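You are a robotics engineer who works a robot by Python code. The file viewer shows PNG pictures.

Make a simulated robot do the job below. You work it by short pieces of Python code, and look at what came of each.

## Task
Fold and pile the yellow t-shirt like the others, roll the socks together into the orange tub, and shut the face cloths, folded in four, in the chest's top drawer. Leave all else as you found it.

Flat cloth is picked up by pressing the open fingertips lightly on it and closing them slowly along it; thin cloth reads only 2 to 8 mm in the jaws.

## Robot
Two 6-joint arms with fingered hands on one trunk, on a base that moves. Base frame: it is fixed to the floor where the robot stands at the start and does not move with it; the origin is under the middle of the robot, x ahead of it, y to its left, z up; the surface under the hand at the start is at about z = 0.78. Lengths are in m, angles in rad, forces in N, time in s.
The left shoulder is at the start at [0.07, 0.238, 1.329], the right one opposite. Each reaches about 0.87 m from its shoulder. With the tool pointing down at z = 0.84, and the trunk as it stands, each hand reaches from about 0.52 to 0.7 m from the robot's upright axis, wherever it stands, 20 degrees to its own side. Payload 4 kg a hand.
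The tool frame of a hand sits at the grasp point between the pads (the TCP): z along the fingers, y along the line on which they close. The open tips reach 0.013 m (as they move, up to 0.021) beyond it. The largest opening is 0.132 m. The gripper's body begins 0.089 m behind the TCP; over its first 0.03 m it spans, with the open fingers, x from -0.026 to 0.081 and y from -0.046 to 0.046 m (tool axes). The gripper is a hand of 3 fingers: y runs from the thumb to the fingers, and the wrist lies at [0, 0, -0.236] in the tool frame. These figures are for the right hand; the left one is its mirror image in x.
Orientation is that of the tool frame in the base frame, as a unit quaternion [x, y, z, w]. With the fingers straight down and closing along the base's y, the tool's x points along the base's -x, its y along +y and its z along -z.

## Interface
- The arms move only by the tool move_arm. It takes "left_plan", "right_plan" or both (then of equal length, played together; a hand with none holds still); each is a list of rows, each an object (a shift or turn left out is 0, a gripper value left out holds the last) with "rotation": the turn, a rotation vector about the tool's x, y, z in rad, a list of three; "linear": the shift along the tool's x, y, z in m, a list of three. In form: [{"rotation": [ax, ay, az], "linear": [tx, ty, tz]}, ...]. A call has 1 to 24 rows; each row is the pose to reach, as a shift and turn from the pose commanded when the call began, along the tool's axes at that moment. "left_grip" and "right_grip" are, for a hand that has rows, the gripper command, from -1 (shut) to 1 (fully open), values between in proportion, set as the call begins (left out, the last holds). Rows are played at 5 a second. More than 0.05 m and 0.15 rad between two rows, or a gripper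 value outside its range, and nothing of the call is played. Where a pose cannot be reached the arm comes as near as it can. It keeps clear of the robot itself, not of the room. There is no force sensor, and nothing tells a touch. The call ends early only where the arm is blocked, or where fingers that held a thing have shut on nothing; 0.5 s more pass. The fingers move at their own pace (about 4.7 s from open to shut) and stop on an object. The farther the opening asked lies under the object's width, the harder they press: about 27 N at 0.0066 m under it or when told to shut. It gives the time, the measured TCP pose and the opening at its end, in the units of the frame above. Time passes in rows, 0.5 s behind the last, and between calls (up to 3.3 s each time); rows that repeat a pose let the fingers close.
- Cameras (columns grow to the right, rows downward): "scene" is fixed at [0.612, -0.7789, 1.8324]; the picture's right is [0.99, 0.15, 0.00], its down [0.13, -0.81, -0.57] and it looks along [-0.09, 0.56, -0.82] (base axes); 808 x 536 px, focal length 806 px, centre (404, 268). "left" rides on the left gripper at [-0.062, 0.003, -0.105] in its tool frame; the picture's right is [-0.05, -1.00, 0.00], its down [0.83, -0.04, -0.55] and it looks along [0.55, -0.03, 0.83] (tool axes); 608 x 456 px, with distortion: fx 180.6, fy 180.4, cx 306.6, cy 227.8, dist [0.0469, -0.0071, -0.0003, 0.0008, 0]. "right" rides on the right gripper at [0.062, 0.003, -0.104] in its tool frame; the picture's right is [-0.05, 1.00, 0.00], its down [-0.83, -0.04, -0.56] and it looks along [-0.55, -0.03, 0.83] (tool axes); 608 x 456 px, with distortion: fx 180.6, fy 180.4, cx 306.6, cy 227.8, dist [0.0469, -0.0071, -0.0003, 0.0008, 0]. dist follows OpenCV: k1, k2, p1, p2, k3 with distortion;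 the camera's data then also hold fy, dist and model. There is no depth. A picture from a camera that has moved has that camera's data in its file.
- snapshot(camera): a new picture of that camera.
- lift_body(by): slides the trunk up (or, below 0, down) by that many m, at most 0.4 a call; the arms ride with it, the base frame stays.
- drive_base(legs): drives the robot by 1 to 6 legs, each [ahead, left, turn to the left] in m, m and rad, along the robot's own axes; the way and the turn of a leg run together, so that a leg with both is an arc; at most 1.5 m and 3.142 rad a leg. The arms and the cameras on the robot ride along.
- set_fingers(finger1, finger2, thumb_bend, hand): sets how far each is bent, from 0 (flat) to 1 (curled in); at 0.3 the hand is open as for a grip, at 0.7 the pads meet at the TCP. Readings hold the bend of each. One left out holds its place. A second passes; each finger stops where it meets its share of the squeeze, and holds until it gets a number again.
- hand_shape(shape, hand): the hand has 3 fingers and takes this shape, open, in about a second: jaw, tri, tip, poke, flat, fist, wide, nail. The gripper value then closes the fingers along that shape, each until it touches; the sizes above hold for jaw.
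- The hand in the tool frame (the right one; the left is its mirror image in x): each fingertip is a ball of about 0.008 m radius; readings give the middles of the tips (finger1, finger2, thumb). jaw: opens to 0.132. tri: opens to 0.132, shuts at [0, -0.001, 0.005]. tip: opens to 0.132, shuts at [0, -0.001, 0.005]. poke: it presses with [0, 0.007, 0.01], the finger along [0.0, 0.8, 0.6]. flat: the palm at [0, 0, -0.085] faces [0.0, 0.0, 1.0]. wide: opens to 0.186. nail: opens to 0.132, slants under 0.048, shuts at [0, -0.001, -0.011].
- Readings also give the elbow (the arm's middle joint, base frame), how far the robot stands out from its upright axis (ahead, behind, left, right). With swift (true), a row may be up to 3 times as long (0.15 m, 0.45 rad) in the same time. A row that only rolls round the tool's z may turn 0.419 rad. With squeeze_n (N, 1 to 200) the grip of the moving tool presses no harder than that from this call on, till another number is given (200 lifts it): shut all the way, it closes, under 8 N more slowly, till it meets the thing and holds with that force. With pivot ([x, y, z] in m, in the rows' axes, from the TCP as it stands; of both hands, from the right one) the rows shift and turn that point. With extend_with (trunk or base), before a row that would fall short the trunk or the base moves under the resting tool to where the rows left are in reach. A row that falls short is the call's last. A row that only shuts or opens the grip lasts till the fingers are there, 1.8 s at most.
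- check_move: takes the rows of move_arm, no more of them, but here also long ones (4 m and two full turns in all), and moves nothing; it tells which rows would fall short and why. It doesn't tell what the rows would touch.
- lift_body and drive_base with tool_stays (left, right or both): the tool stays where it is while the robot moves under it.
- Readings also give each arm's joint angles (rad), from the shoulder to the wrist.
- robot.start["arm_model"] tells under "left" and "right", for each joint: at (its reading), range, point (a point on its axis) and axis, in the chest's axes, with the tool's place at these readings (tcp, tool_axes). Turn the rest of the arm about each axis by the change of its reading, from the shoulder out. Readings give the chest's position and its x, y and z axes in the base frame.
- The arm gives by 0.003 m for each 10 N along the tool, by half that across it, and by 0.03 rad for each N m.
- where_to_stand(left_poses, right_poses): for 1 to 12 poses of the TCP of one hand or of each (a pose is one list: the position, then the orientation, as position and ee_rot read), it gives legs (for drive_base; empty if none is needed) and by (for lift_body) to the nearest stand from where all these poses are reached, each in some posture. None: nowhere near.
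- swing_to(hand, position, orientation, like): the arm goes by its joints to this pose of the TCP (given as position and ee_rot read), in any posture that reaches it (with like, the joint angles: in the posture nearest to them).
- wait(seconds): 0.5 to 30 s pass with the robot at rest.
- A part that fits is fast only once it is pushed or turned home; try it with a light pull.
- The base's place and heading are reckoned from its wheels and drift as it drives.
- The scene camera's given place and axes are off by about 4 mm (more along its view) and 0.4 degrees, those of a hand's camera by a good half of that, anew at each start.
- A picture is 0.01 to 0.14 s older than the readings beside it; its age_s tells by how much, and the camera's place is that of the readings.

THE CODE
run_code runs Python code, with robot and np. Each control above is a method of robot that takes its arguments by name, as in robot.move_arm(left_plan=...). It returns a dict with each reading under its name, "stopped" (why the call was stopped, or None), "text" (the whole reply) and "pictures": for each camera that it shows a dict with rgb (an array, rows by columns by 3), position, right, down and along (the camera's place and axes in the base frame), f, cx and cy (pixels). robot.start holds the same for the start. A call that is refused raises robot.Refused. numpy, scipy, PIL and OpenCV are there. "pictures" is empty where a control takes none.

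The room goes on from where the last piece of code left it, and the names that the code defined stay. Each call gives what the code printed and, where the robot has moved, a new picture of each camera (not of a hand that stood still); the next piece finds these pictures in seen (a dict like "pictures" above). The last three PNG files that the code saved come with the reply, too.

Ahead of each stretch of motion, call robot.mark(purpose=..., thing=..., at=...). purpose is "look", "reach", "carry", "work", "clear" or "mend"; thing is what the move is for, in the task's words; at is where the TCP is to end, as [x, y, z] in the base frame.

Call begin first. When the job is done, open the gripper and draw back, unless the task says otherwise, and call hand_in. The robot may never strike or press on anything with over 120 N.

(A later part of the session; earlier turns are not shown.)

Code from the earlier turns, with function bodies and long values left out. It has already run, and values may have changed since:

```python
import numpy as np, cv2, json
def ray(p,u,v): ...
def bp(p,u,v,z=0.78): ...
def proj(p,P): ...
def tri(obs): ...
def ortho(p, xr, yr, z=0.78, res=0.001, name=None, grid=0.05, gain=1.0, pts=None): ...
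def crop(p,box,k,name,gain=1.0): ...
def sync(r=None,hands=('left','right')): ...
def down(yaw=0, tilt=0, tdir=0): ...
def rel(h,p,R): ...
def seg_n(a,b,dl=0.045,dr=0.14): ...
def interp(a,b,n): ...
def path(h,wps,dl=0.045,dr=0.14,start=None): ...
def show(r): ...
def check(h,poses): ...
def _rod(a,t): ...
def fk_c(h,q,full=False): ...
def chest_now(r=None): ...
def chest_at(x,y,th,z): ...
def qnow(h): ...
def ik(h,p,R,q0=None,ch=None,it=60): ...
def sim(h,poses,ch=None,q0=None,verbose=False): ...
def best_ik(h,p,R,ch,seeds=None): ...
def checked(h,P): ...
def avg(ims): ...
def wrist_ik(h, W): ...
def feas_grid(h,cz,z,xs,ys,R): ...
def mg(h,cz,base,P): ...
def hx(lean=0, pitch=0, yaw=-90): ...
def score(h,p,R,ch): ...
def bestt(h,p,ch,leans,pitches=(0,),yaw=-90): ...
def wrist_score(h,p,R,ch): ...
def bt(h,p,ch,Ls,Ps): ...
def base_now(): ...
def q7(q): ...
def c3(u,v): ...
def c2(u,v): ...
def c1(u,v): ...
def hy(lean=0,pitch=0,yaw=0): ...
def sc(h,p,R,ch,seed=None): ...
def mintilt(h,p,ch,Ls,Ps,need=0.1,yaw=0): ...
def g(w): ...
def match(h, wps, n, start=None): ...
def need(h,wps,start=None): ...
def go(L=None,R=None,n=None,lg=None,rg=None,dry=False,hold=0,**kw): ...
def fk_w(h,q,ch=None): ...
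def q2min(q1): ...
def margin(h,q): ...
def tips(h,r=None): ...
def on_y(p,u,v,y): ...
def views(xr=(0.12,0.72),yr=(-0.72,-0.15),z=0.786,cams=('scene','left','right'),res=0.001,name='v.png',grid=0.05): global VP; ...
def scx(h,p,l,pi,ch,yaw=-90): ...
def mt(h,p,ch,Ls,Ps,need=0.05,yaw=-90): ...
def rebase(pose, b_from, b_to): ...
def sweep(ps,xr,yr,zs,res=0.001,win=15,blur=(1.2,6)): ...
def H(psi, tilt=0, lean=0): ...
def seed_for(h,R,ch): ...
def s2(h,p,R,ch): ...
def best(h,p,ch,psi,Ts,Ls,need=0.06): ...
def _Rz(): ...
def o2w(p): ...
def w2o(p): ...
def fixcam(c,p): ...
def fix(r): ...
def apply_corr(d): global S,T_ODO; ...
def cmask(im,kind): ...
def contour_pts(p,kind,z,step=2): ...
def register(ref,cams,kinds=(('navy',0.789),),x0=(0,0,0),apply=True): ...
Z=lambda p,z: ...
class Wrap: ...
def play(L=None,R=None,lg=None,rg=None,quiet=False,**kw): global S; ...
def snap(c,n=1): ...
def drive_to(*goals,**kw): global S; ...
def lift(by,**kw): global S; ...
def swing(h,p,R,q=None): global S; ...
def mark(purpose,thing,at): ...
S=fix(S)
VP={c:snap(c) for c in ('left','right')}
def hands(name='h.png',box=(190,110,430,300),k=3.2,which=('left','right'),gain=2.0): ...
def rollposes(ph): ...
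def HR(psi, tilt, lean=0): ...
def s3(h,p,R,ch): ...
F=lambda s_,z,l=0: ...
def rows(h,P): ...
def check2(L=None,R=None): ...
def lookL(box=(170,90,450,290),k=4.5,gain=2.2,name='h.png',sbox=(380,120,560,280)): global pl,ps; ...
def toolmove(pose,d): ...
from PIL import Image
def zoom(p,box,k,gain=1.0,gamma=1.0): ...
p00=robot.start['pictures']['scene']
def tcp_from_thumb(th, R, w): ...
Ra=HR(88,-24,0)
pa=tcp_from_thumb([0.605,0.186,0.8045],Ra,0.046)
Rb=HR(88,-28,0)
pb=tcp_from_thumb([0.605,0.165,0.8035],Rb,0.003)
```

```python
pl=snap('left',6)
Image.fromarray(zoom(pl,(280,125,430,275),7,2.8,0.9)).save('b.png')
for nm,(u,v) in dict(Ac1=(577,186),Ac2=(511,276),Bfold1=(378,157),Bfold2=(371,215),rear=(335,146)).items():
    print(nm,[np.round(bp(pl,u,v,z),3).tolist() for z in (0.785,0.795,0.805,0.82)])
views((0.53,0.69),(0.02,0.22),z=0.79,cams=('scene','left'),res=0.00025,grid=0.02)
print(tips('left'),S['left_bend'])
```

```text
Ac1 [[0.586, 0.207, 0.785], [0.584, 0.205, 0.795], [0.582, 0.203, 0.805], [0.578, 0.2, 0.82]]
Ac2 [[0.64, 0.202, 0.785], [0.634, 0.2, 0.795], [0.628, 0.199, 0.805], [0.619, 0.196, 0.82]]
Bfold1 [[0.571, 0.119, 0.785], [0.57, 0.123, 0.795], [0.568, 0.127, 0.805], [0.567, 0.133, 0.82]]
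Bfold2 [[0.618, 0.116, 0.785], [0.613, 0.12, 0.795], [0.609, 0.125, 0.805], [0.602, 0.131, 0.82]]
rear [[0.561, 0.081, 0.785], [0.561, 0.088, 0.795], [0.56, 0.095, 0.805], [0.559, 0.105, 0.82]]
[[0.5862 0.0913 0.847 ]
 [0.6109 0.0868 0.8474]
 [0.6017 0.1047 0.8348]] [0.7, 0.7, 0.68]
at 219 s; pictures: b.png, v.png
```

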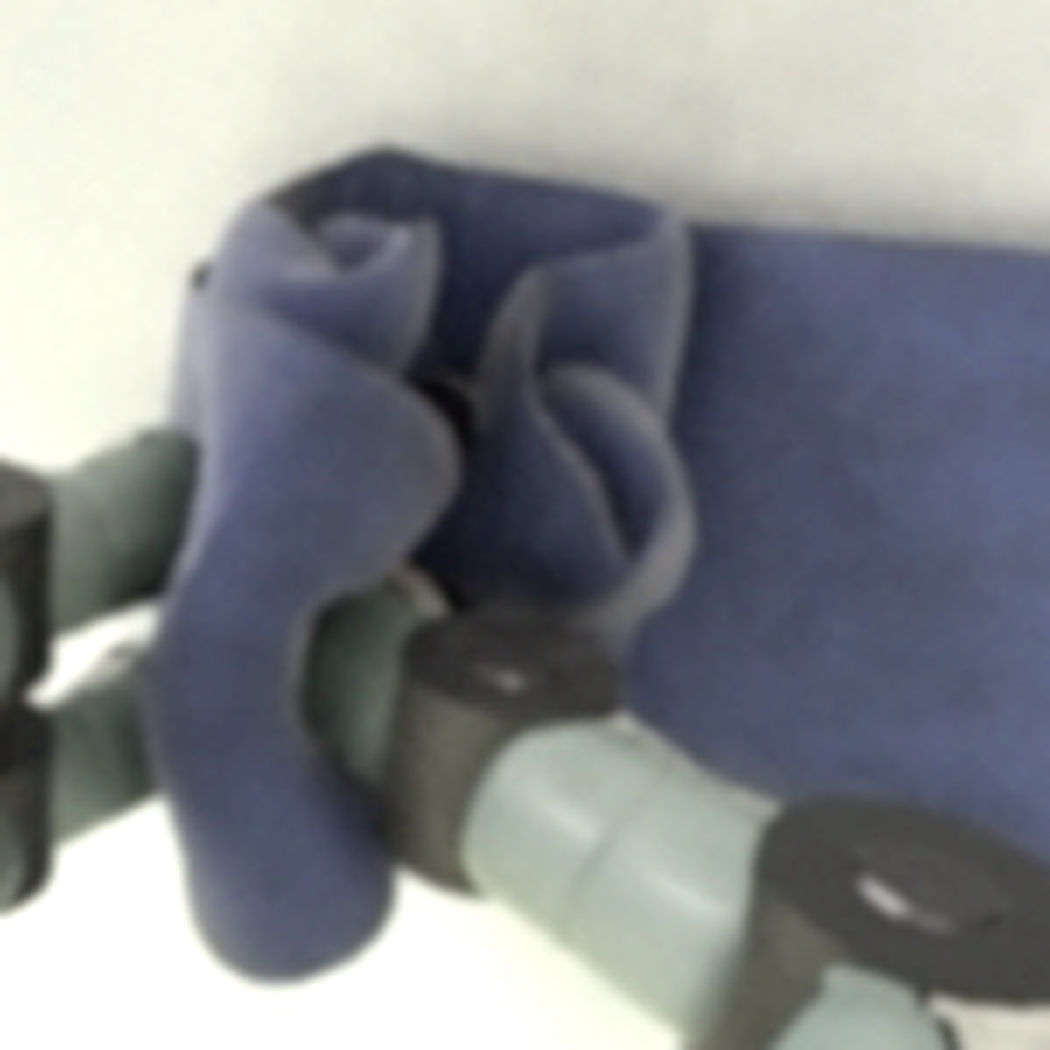

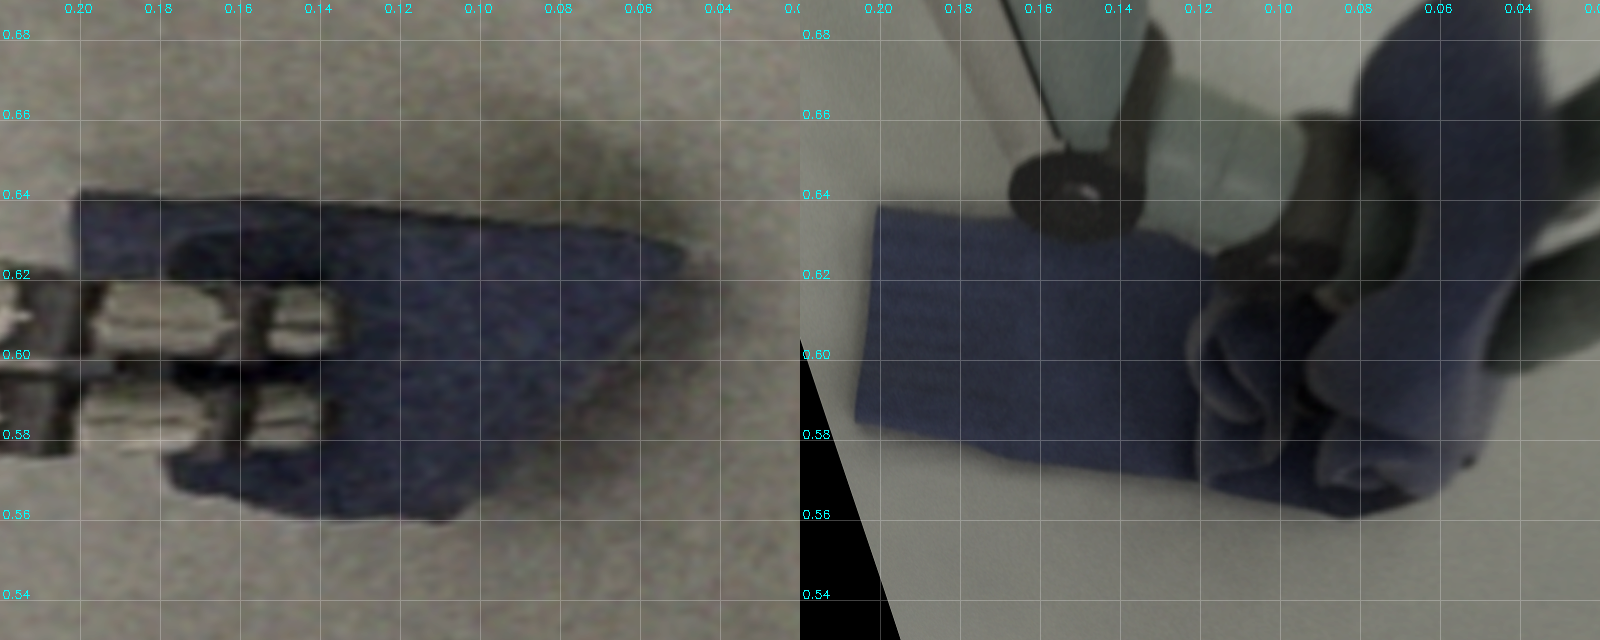

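```python
p6=np.array([0.600,0.103,0.8165]); R6=HR(78,-36,0)
mark('work','socks',p6)
go(L=[(p6,R6)],n=4)
t6=tips('left'); print(t6)
lookL(box=(170,90,470,310),k=4,name='h1.png')
fm=(t6[0]+t6[1])/2
def tcp_from_fingers(f,R,w):
    return np.array(f)-R.apply([0,(w/2+0.008),0.005])
R7=HR(82,-11,0)
p7=tcp_from_fingers(fm+[0,0.002,-0.001],R7,0.066)
print(p7, p7+R7.apply([0,-(0.033+0.0085),0.0045]))
for f in (0.25,0.5,0.75):
    from scipy.spatial.transform import Slerp, Rotation as Rot
    Rm=Slerp([0,1],Rot.concatenate([R6,R7]))(f); pm=p6*(1-f)+p7*f; w=0.003+0.063*f
    print(f,np.round(pm+Rm.apply([0,-(w/2+0.0085),0.0045]),4),np.round(pm+Rm.apply([0,(w/2+0.008),0.005]),4))
```

```text
t 220.3 stopped None base [ 0.0588 -0.099  -0.4446] chest z 1.3496
  left [0.5996 0.1031 0.8164] err [-0.0004  0.0001 -0.0001] ang 0.001 w 0.0 q [-0.065, 0.764, 0.0, 1.262, 1.454, -1.332, -1.733]
  right [ 0.4191 -0.4584  0.9779] err [-0.0004  0.0003  0.0002] ang 0.000 w 0.0466 q [0.171, 0.265, 0.0, 1.908, 0.862, -1.785, -0.614]
  wall 23.4
[[0.5855 0.0961 0.8146]
 [0.6102 0.0916 0.815 ]
 [0.6013 0.1107 0.8042]]
[0.6036 0.1367 0.8109] [0.6092 0.1762 0.7986]
0.25 [0.6034 0.1245 0.8023] [0.5976 0.0942 0.8194]
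0.5 [0.6056 0.1413 0.7993] [0.5975 0.0951 0.8192]
0.75 [0.6075 0.1587 0.798 ] [0.5976 0.0955 0.8173]
at 221 s; pictures: scene, left, h1.png
```

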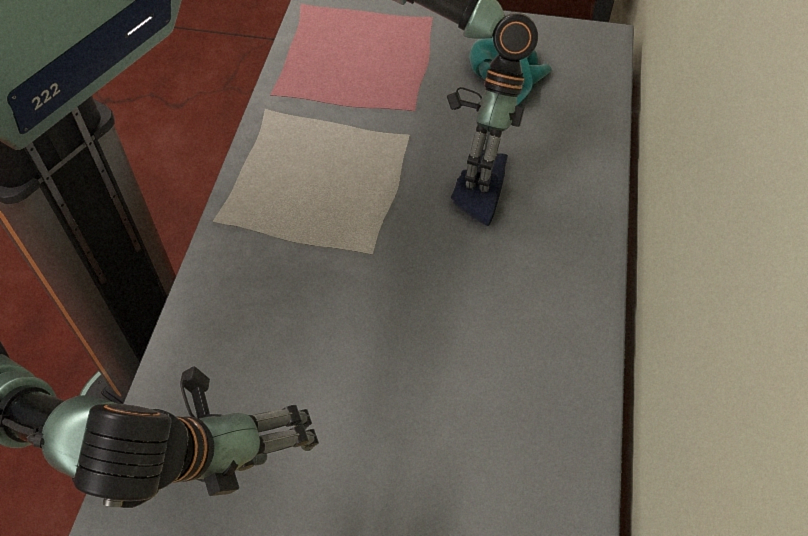

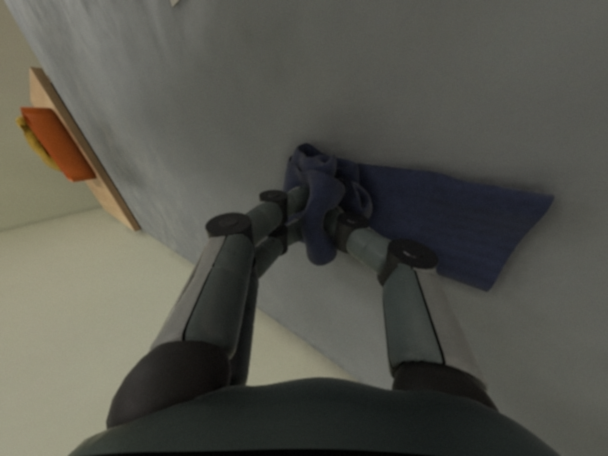

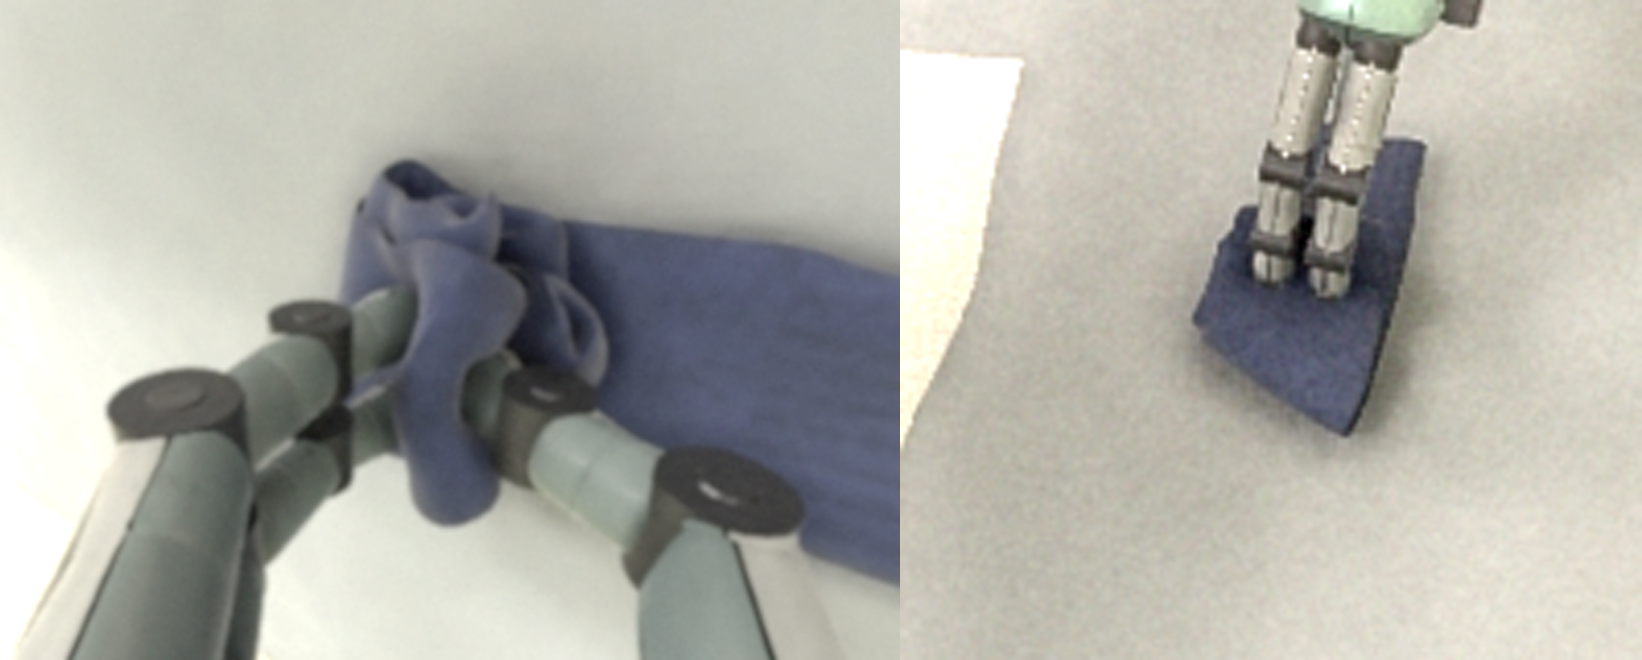

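```python
mark('work','socks',p7)
go(L=[(p7,R7)],n=12,lg=g(0.066))
print(tips('left'))
lookL(box=(170,90,470,310),k=4)
```

```text
t 224.5 stopped None base [ 0.0588 -0.099  -0.4446] chest z 1.3496
  left [0.6036 0.1375 0.8116] err [-0.      0.0008  0.0007] ang 0.002 w 0.0673 q [-0.127, 0.756, 0.0, 1.532, 0.948, -1.365, -1.328]
  right [ 0.419  -0.4583  0.9781] err [-0.0005  0.0004  0.0004] ang 0.000 w 0.0466 q [0.171, 0.265, 0.0, 1.908, 0.862, -1.785, -0.614]
  wall 41.5
[[0.5858 0.0982 0.8144]
 [0.6101 0.0941 0.8148]
 [0.6088 0.1787 0.7987]]
at 225 s; pictures: scene, left, h.png
```

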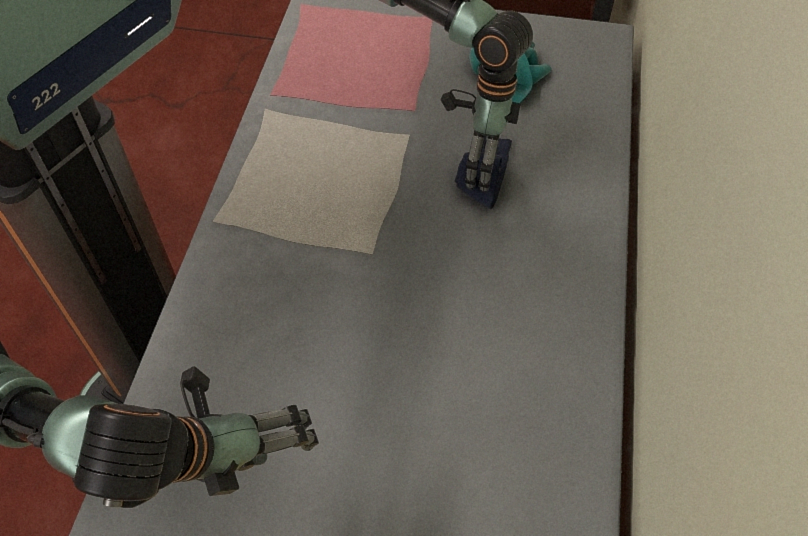

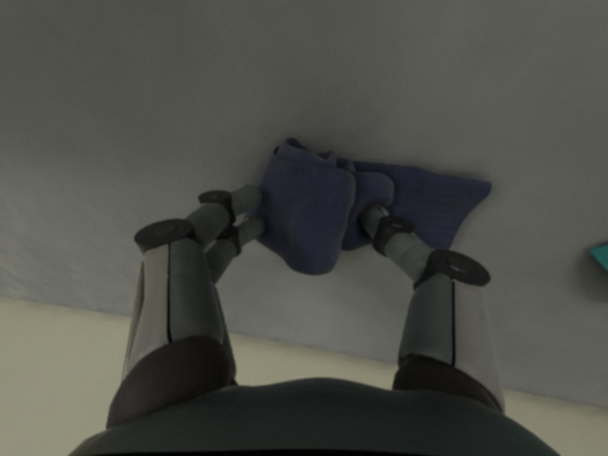

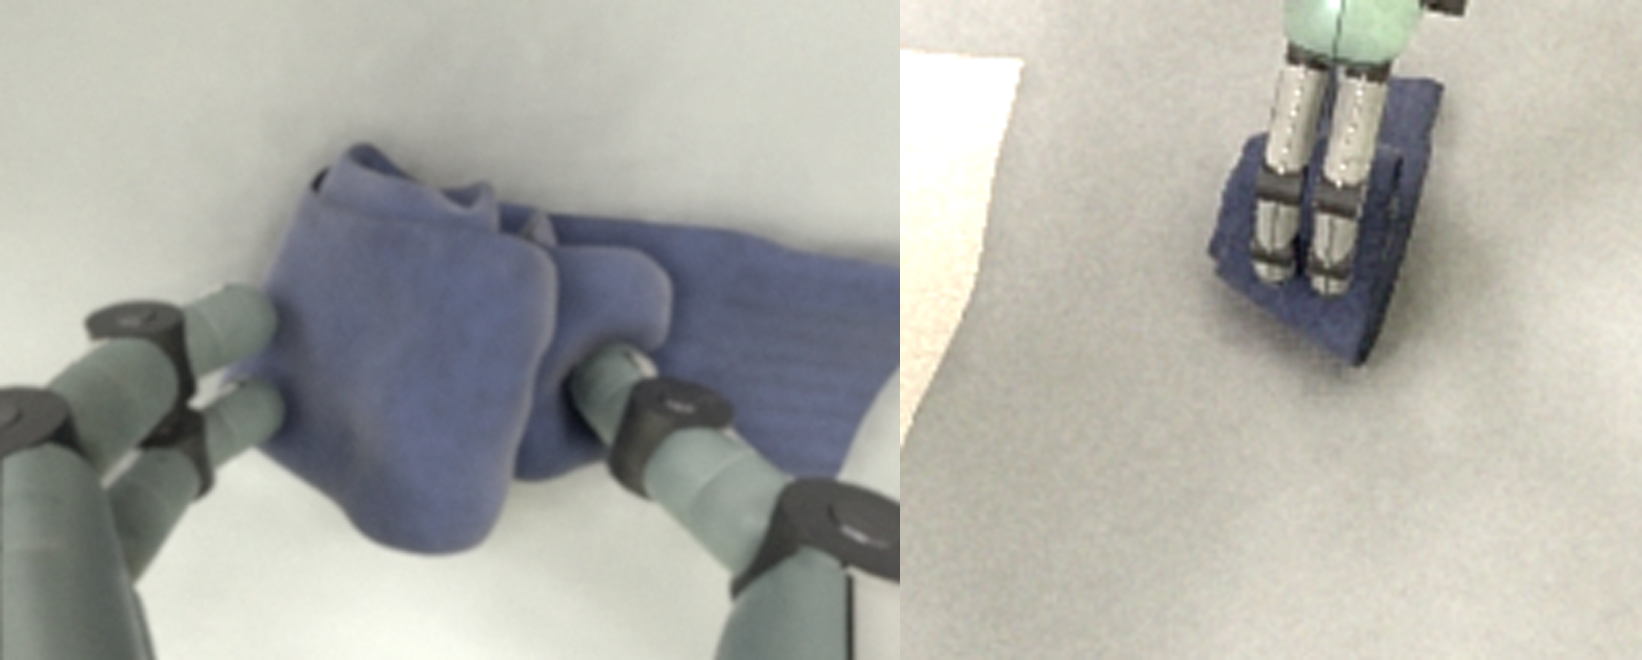

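```python
views((0.53,0.69),(0.06,0.26),z=0.795,cams=('scene','left'),res=0.00025,grid=0.02)
print(VP['left']['position'])
```

```text
[0.5449 0.1629 0.914 ]
at 225 s; pictures: v.png
```

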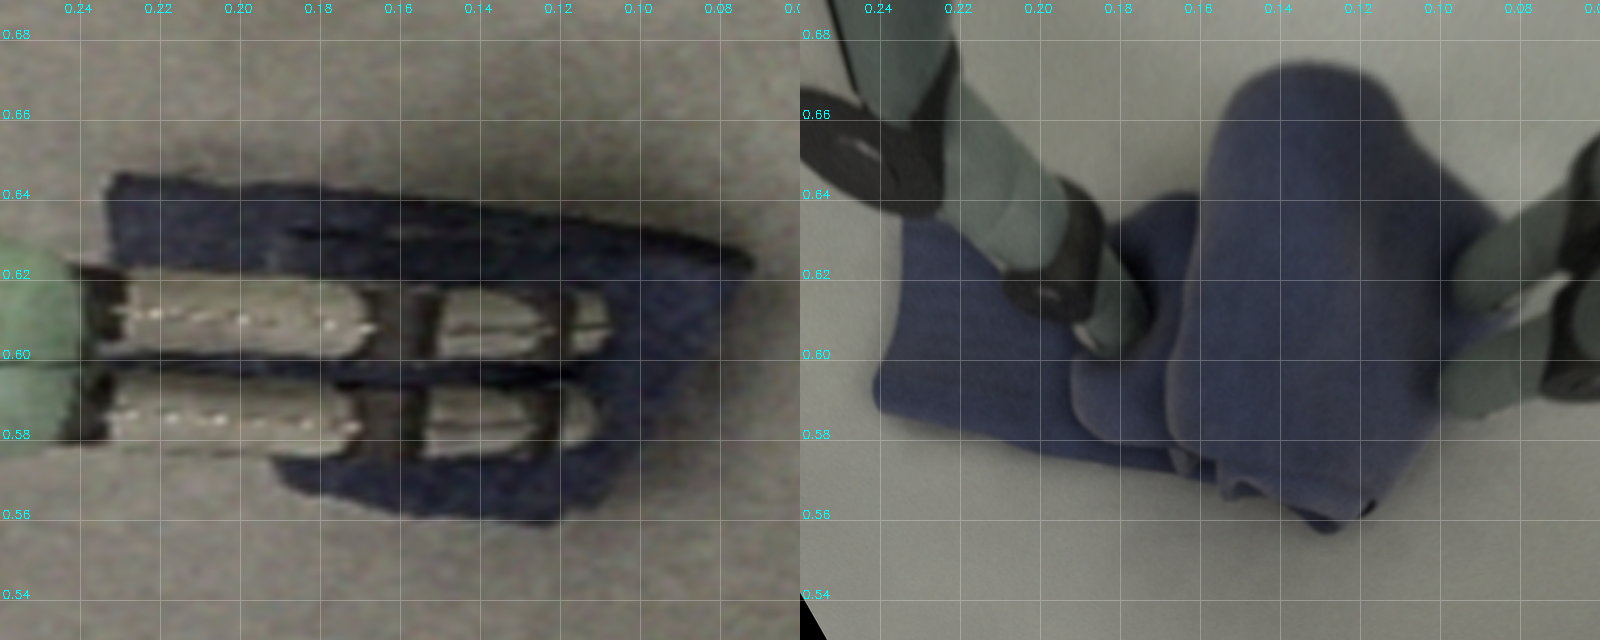

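```python
Rc=HR(63,38,0)
pc=tcp_from_fingers([0.587,0.080,0.7935],Rc,0.052)
print(pc, pc+Rc.apply([0,-(0.026+0.0085),0.0045]))
mark('reach','socks',pc)
go(L=[(np.array([0.604,0.142,0.838]),HR(80,2,0)),(pc+[0.0,0.004,0.03],HR(68,30,0)),(pc,Rc)],n=10,lg=g(0.052))
print(tips('left'))
lookL(box=(170,90,470,310),k=4)
```

```text
[0.5978 0.1011 0.8184] [0.6114 0.1278 0.8361]
t 227.9 stopped None base [ 0.0588 -0.099  -0.4446] chest z 1.3496
  left [0.5977 0.1013 0.8178] err [-0.0001  0.0002 -0.0006] ang 0.002 w 0.0518 q [-0.061, 0.079, 0.0, 1.649, -0.586, -1.567, -1.597]
  right [ 0.4187 -0.459   0.9779] err [-0.0008 -0.0003  0.0002] ang 0.000 w 0.0466 q [0.171, 0.265, 0.0, 1.908, 0.862, -1.785, -0.614]
  wall 19.9
[[0.5769 0.0859 0.7926]
 [0.5972 0.0749 0.7926]
 [0.6111 0.1285 0.8361]]
at 228 s; pictures: scene, left, h.png
```

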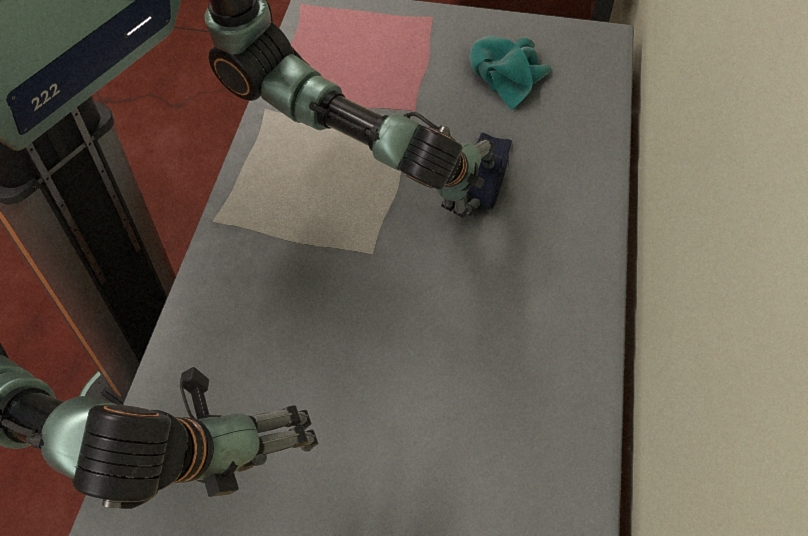

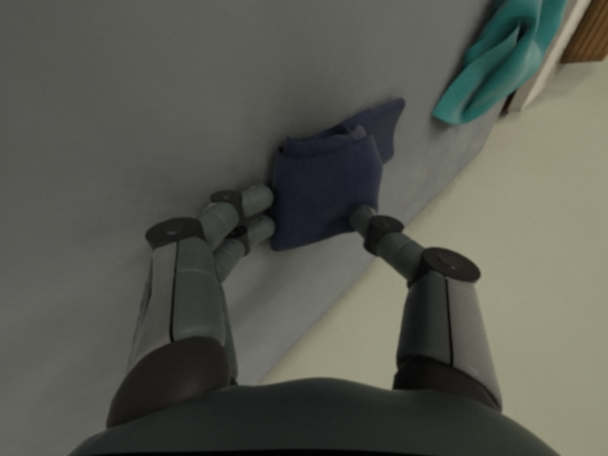

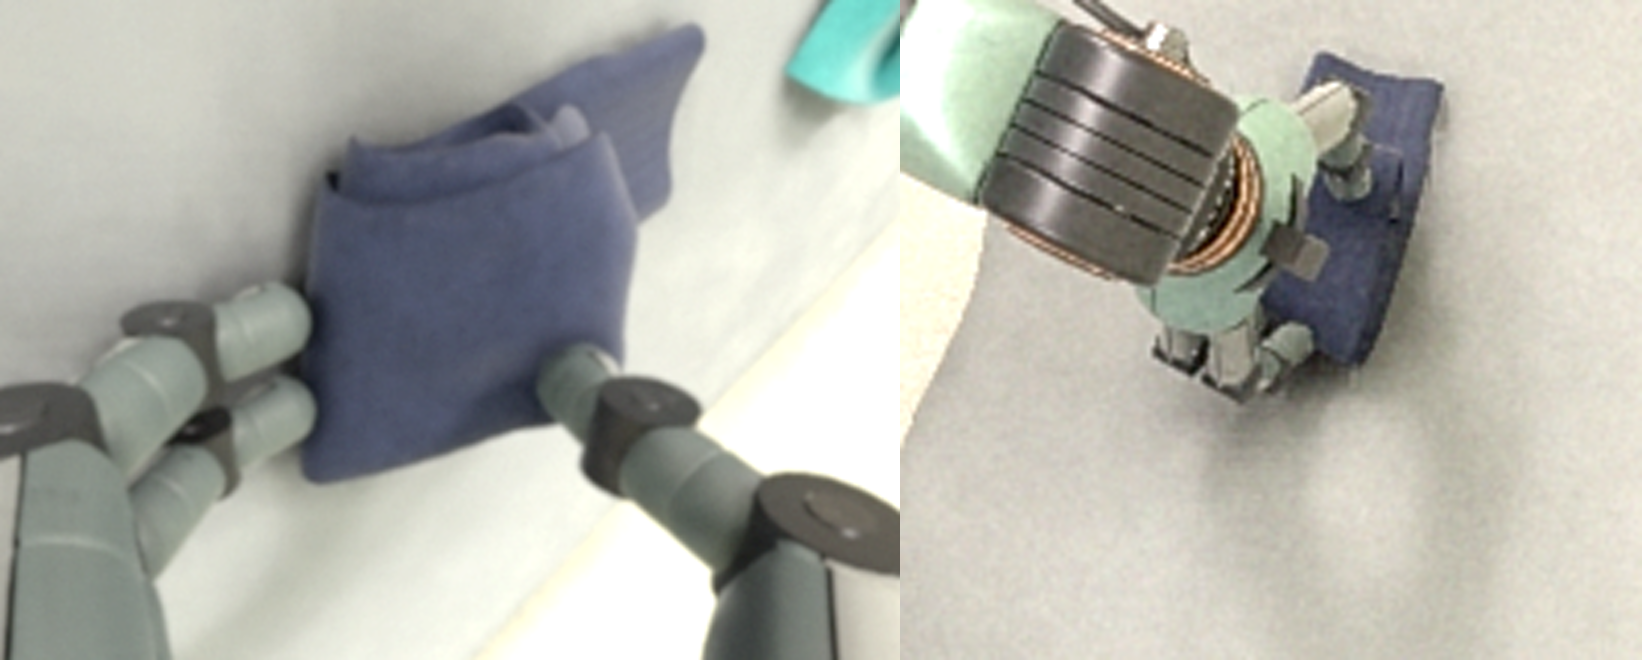

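```python
pd_=np.array([0.604,0.114,0.8095]); Rd=HR(65,35,0)
mark('work','socks',[0.612,0.235,0.82])
go(L=[(pd_,Rd)],n=8,lg=-1,hold=4)
print(tips('left'))
lookL(box=(170,90,470,310),k=4,name='h1.png')
go(L=[(np.array([0.606,0.135,0.832]),HR(74,12,0)),(np.array([0.608,0.178,0.846]),HR(86,-18,0))],n=8)
print(tips('left'))
lookL(box=(170,90,470,310),k=4)
```

```text
t 230.8 stopped None base [ 0.0588 -0.099  -0.4446] chest z 1.3496
  left [0.6031 0.1145 0.8094] err [-0.0009  0.0005 -0.0001] ang 0.007 w 0.0 q [-0.047, 0.147, 0.0, 1.623, -0.468, -1.578, -1.564]
  right [ 0.4188 -0.4589  0.9779] err [-0.0007 -0.0002  0.0002] ang 0.000 w 0.0466 q [0.171, 0.265, 0.0, 1.908, 0.862, -1.785, -0.614]
  wall 41.3
[[0.5919 0.1183 0.8009]
 [0.6138 0.1093 0.8003]
 [0.6096 0.1274 0.8115]]
t 233.7 stopped None base [ 0.0588 -0.099  -0.4446] chest z 1.3496
  left [0.6068 0.1783 0.8459] err [-0.0012  0.0003 -0.0001] ang 0.003 w 0.0 q [-0.264, 1.012, 0.0, 1.517, 1.346, -1.194, -1.354]
  right [ 0.4193 -0.4581  0.9781] err [-0.0002  0.0006  0.0004] ang 0.000 w 0.0466 q [0.171, 0.265, 0.0, 1.906, 0.862, -1.785, -0.614]
  wall 55.2
[[0.594  0.1704 0.8421]
 [0.6181 0.1701 0.8406]
 [0.6072 0.1878 0.8377]]
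at 234 s; pictures: scene, left, h1.png, h.png
```

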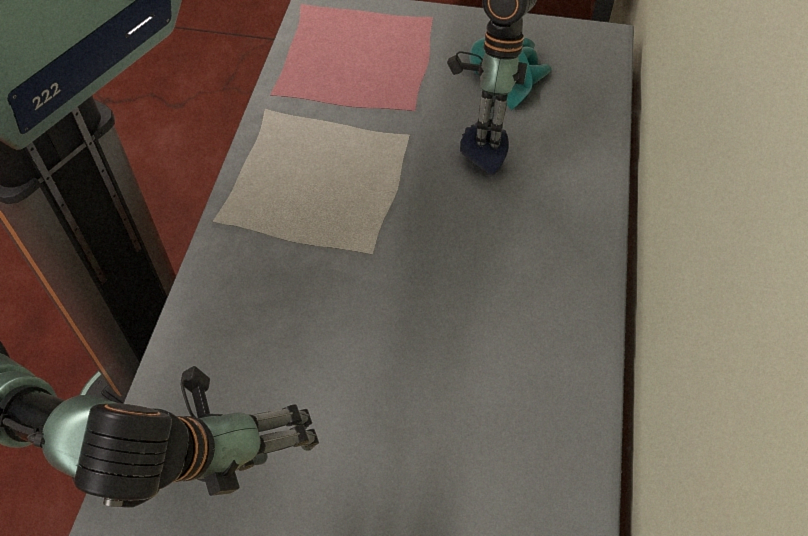

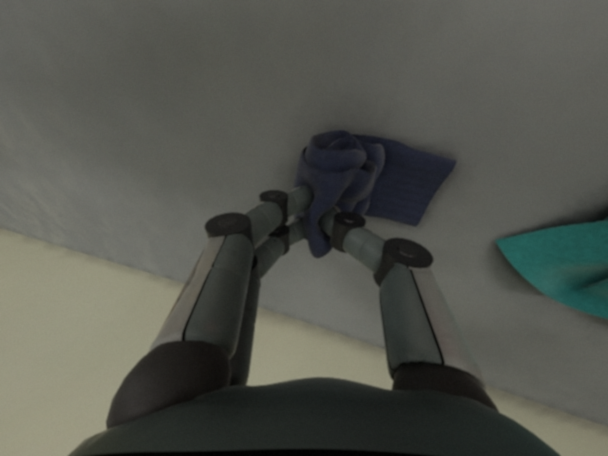

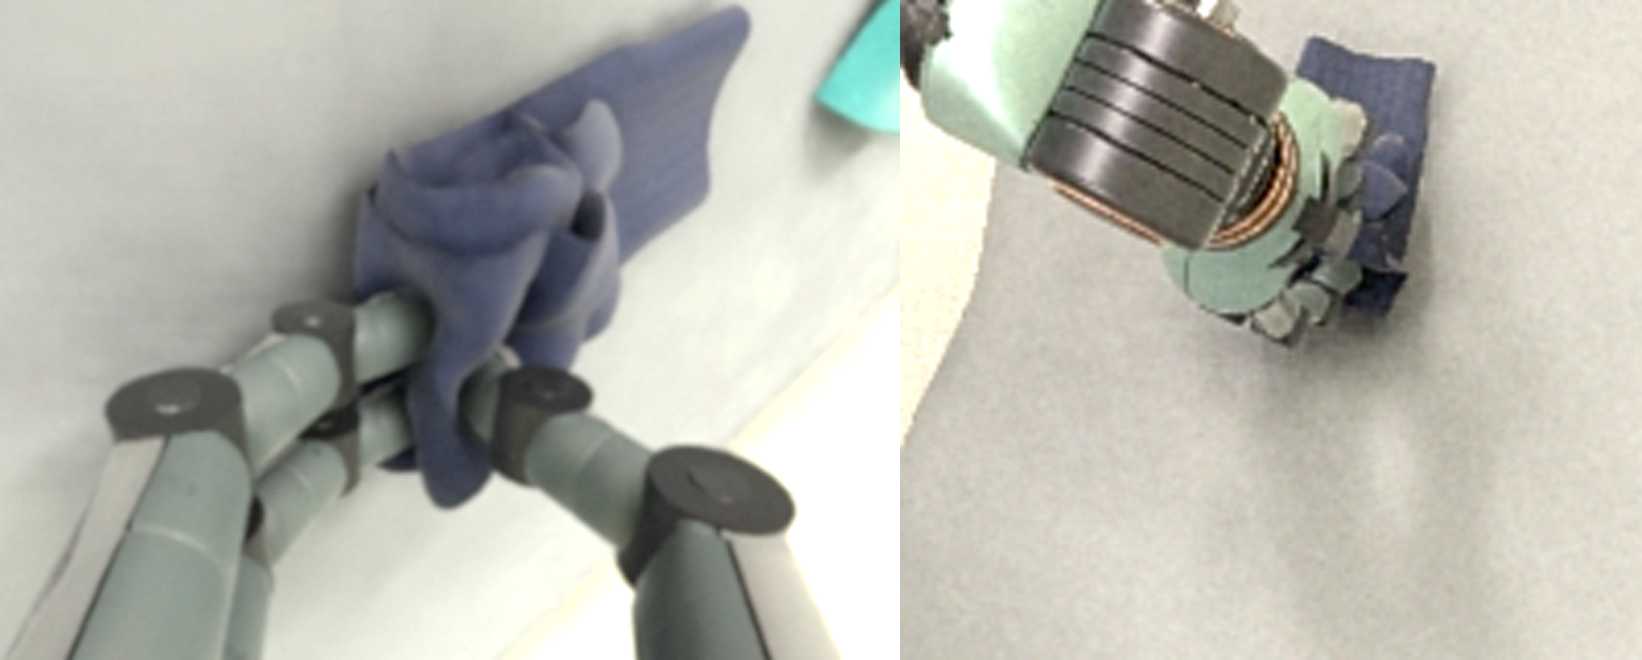

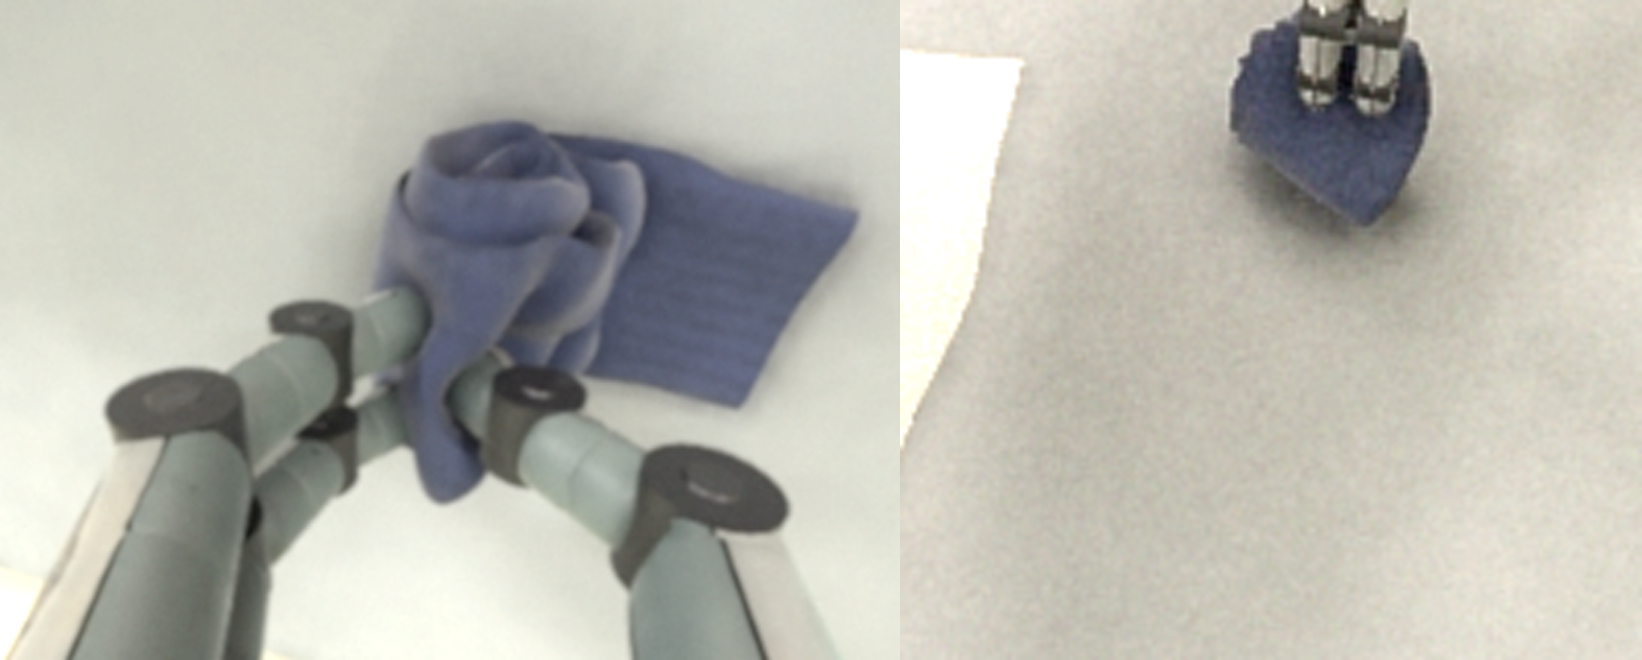

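```python
for nm,(u,v) in dict(Ac1=(456,160),Ac2=(417,225),Bfront=(385,152),spiral=(335,143)).items():
    print(nm,[np.round(bp(pl,u,v,z),3).tolist() for z in (0.785,0.80,0.815)])
go(L=[(np.array([0.609,0.215,0.842]),HR(92,-38,0)),(np.array([0.609,0.242,0.823]),HR(96,-46,0))],n=6)
t8=tips('left'); print(t8)
lookL(box=(170,90,470,310),k=4,sbox=(390,80,570,240))
```

```text
Ac1 [[0.579, 0.269, 0.785], [0.576, 0.264, 0.8], [0.573, 0.259, 0.815]]
Ac2 [[0.633, 0.261, 0.785], [0.625, 0.257, 0.8], [0.617, 0.252, 0.815]]
Bfront [[0.574, 0.223, 0.785], [0.572, 0.222, 0.8], [0.569, 0.221, 0.815]]
spiral [[0.569, 0.184, 0.785], [0.567, 0.187, 0.8], [0.565, 0.189, 0.815]]
t 235.4 stopped None base [ 0.0588 -0.099  -0.4446] chest z 1.3496
  left [0.608  0.2419 0.8225] err [-0.001  -0.0001 -0.0005] ang 0.003 w 0.0 q [-0.141, 0.934, 0.0, 0.826, 2.004, -1.302, -2.053]
  right [ 0.4194 -0.458   0.9781] err [-0.0001  0.0007  0.0004] ang 0.002 w 0.0466 q [0.171, 0.265, 0.0, 1.906, 0.862, -1.785, -0.616]
  wall 32.5
[[0.5968 0.2311 0.8232]
 [0.6208 0.2342 0.8214]
 [0.6074 0.2464 0.8107]]
at 236 s; pictures: scene, left, h.png
```

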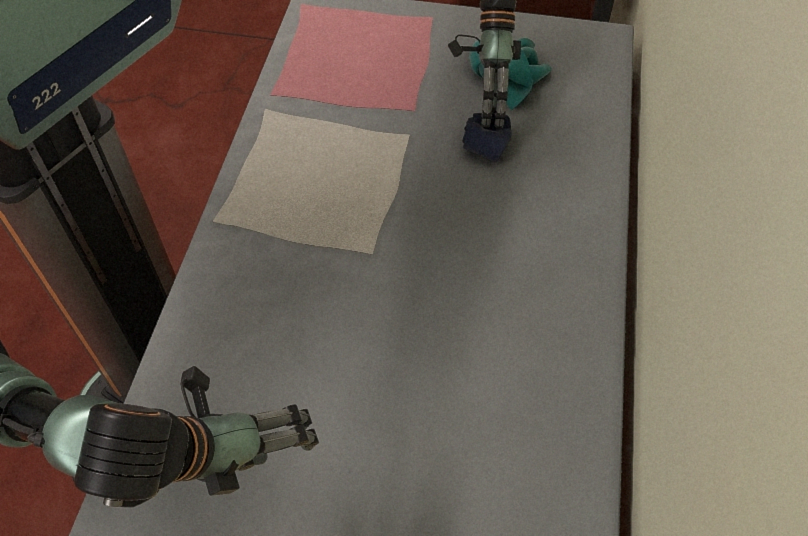

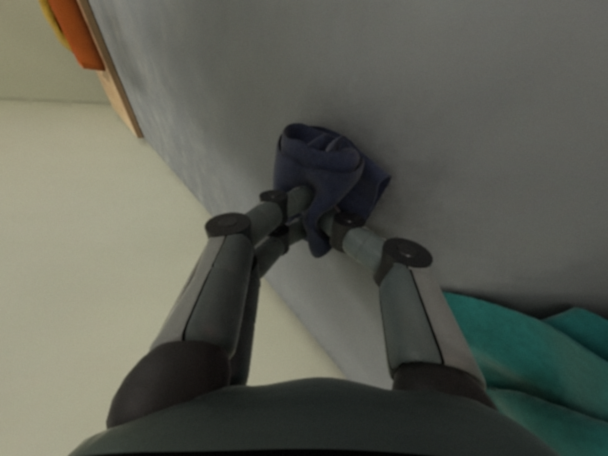

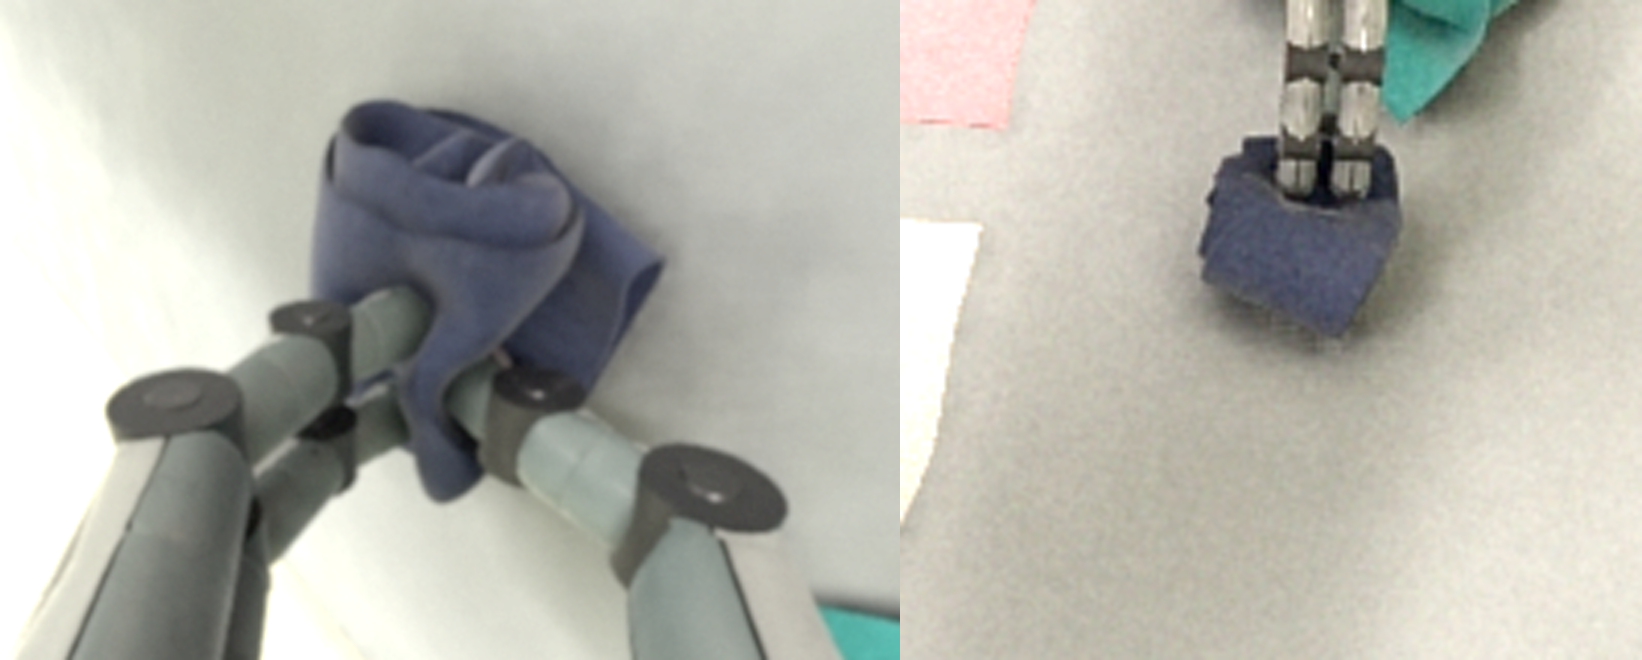

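```python
fm=(t8[0]+t8[1])/2
R9=HR(92,-10,0); p9=tcp_from_fingers(fm+[0,0.003,0.001],R9,0.04)
mark('clear','socks',[0.603,0.235,0.855])
go(L=[(p9,R9)],n=7,lg=g(0.04))
lookL(box=(170,90,470,310),k=4,sbox=(390,80,570,240),name='h1.png')
mark('reach','socks',[0.603,0.228,0.80])
go(L=[(p9+[0,0.003,0.022],HR(88,-6,0)),(np.array([0.603,0.236,0.856]),HR(80,0,0))],n=7,lg=g(0.092))
lookL(box=(170,90,470,310),k=4,sbox=(390,80,570,240))
views((0.53,0.69),(0.14,0.32),z=0.80,cams=('scene','left'),res=0.00025,grid=0.02)
```

```text
t 238.7 stopped None base [ 0.0588 -0.099  -0.4446] chest z 1.3496
  left [0.6076 0.2642 0.823 ] err [-0.0002  0.0001 -0.0003] ang 0.005 w 0.04 q [-0.339, 1.077, 0.0, 1.393, 1.325, -1.107, -1.346]
  right [ 0.4193 -0.4582  0.978 ] err [-0.0002  0.0005  0.0003] ang 0.000 w 0.0466 q [0.171, 0.265, 0.0, 1.906, 0.862, -1.785, -0.614]
  wall 29.1
t 240.7 stopped None base [ 0.0588 -0.099  -0.4446] chest z 1.3496
  left [0.6023 0.2356 0.8554] err [-0.0007 -0.0004 -0.0006] ang 0.004 w 0.0914 q [-0.332, 1.091, 0.0, 1.635, 1.07, -1.269, -1.243]
  right [ 0.4192 -0.4582  0.978 ] err [-0.0003  0.0005  0.0003] ang 0.000 w 0.0466 q [0.171, 0.265, 0.0, 1.906, 0.862, -1.785, -0.614]
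  wall 21.3
at 241 s; pictures: scene, left, h1.png, h.png, v.png
```

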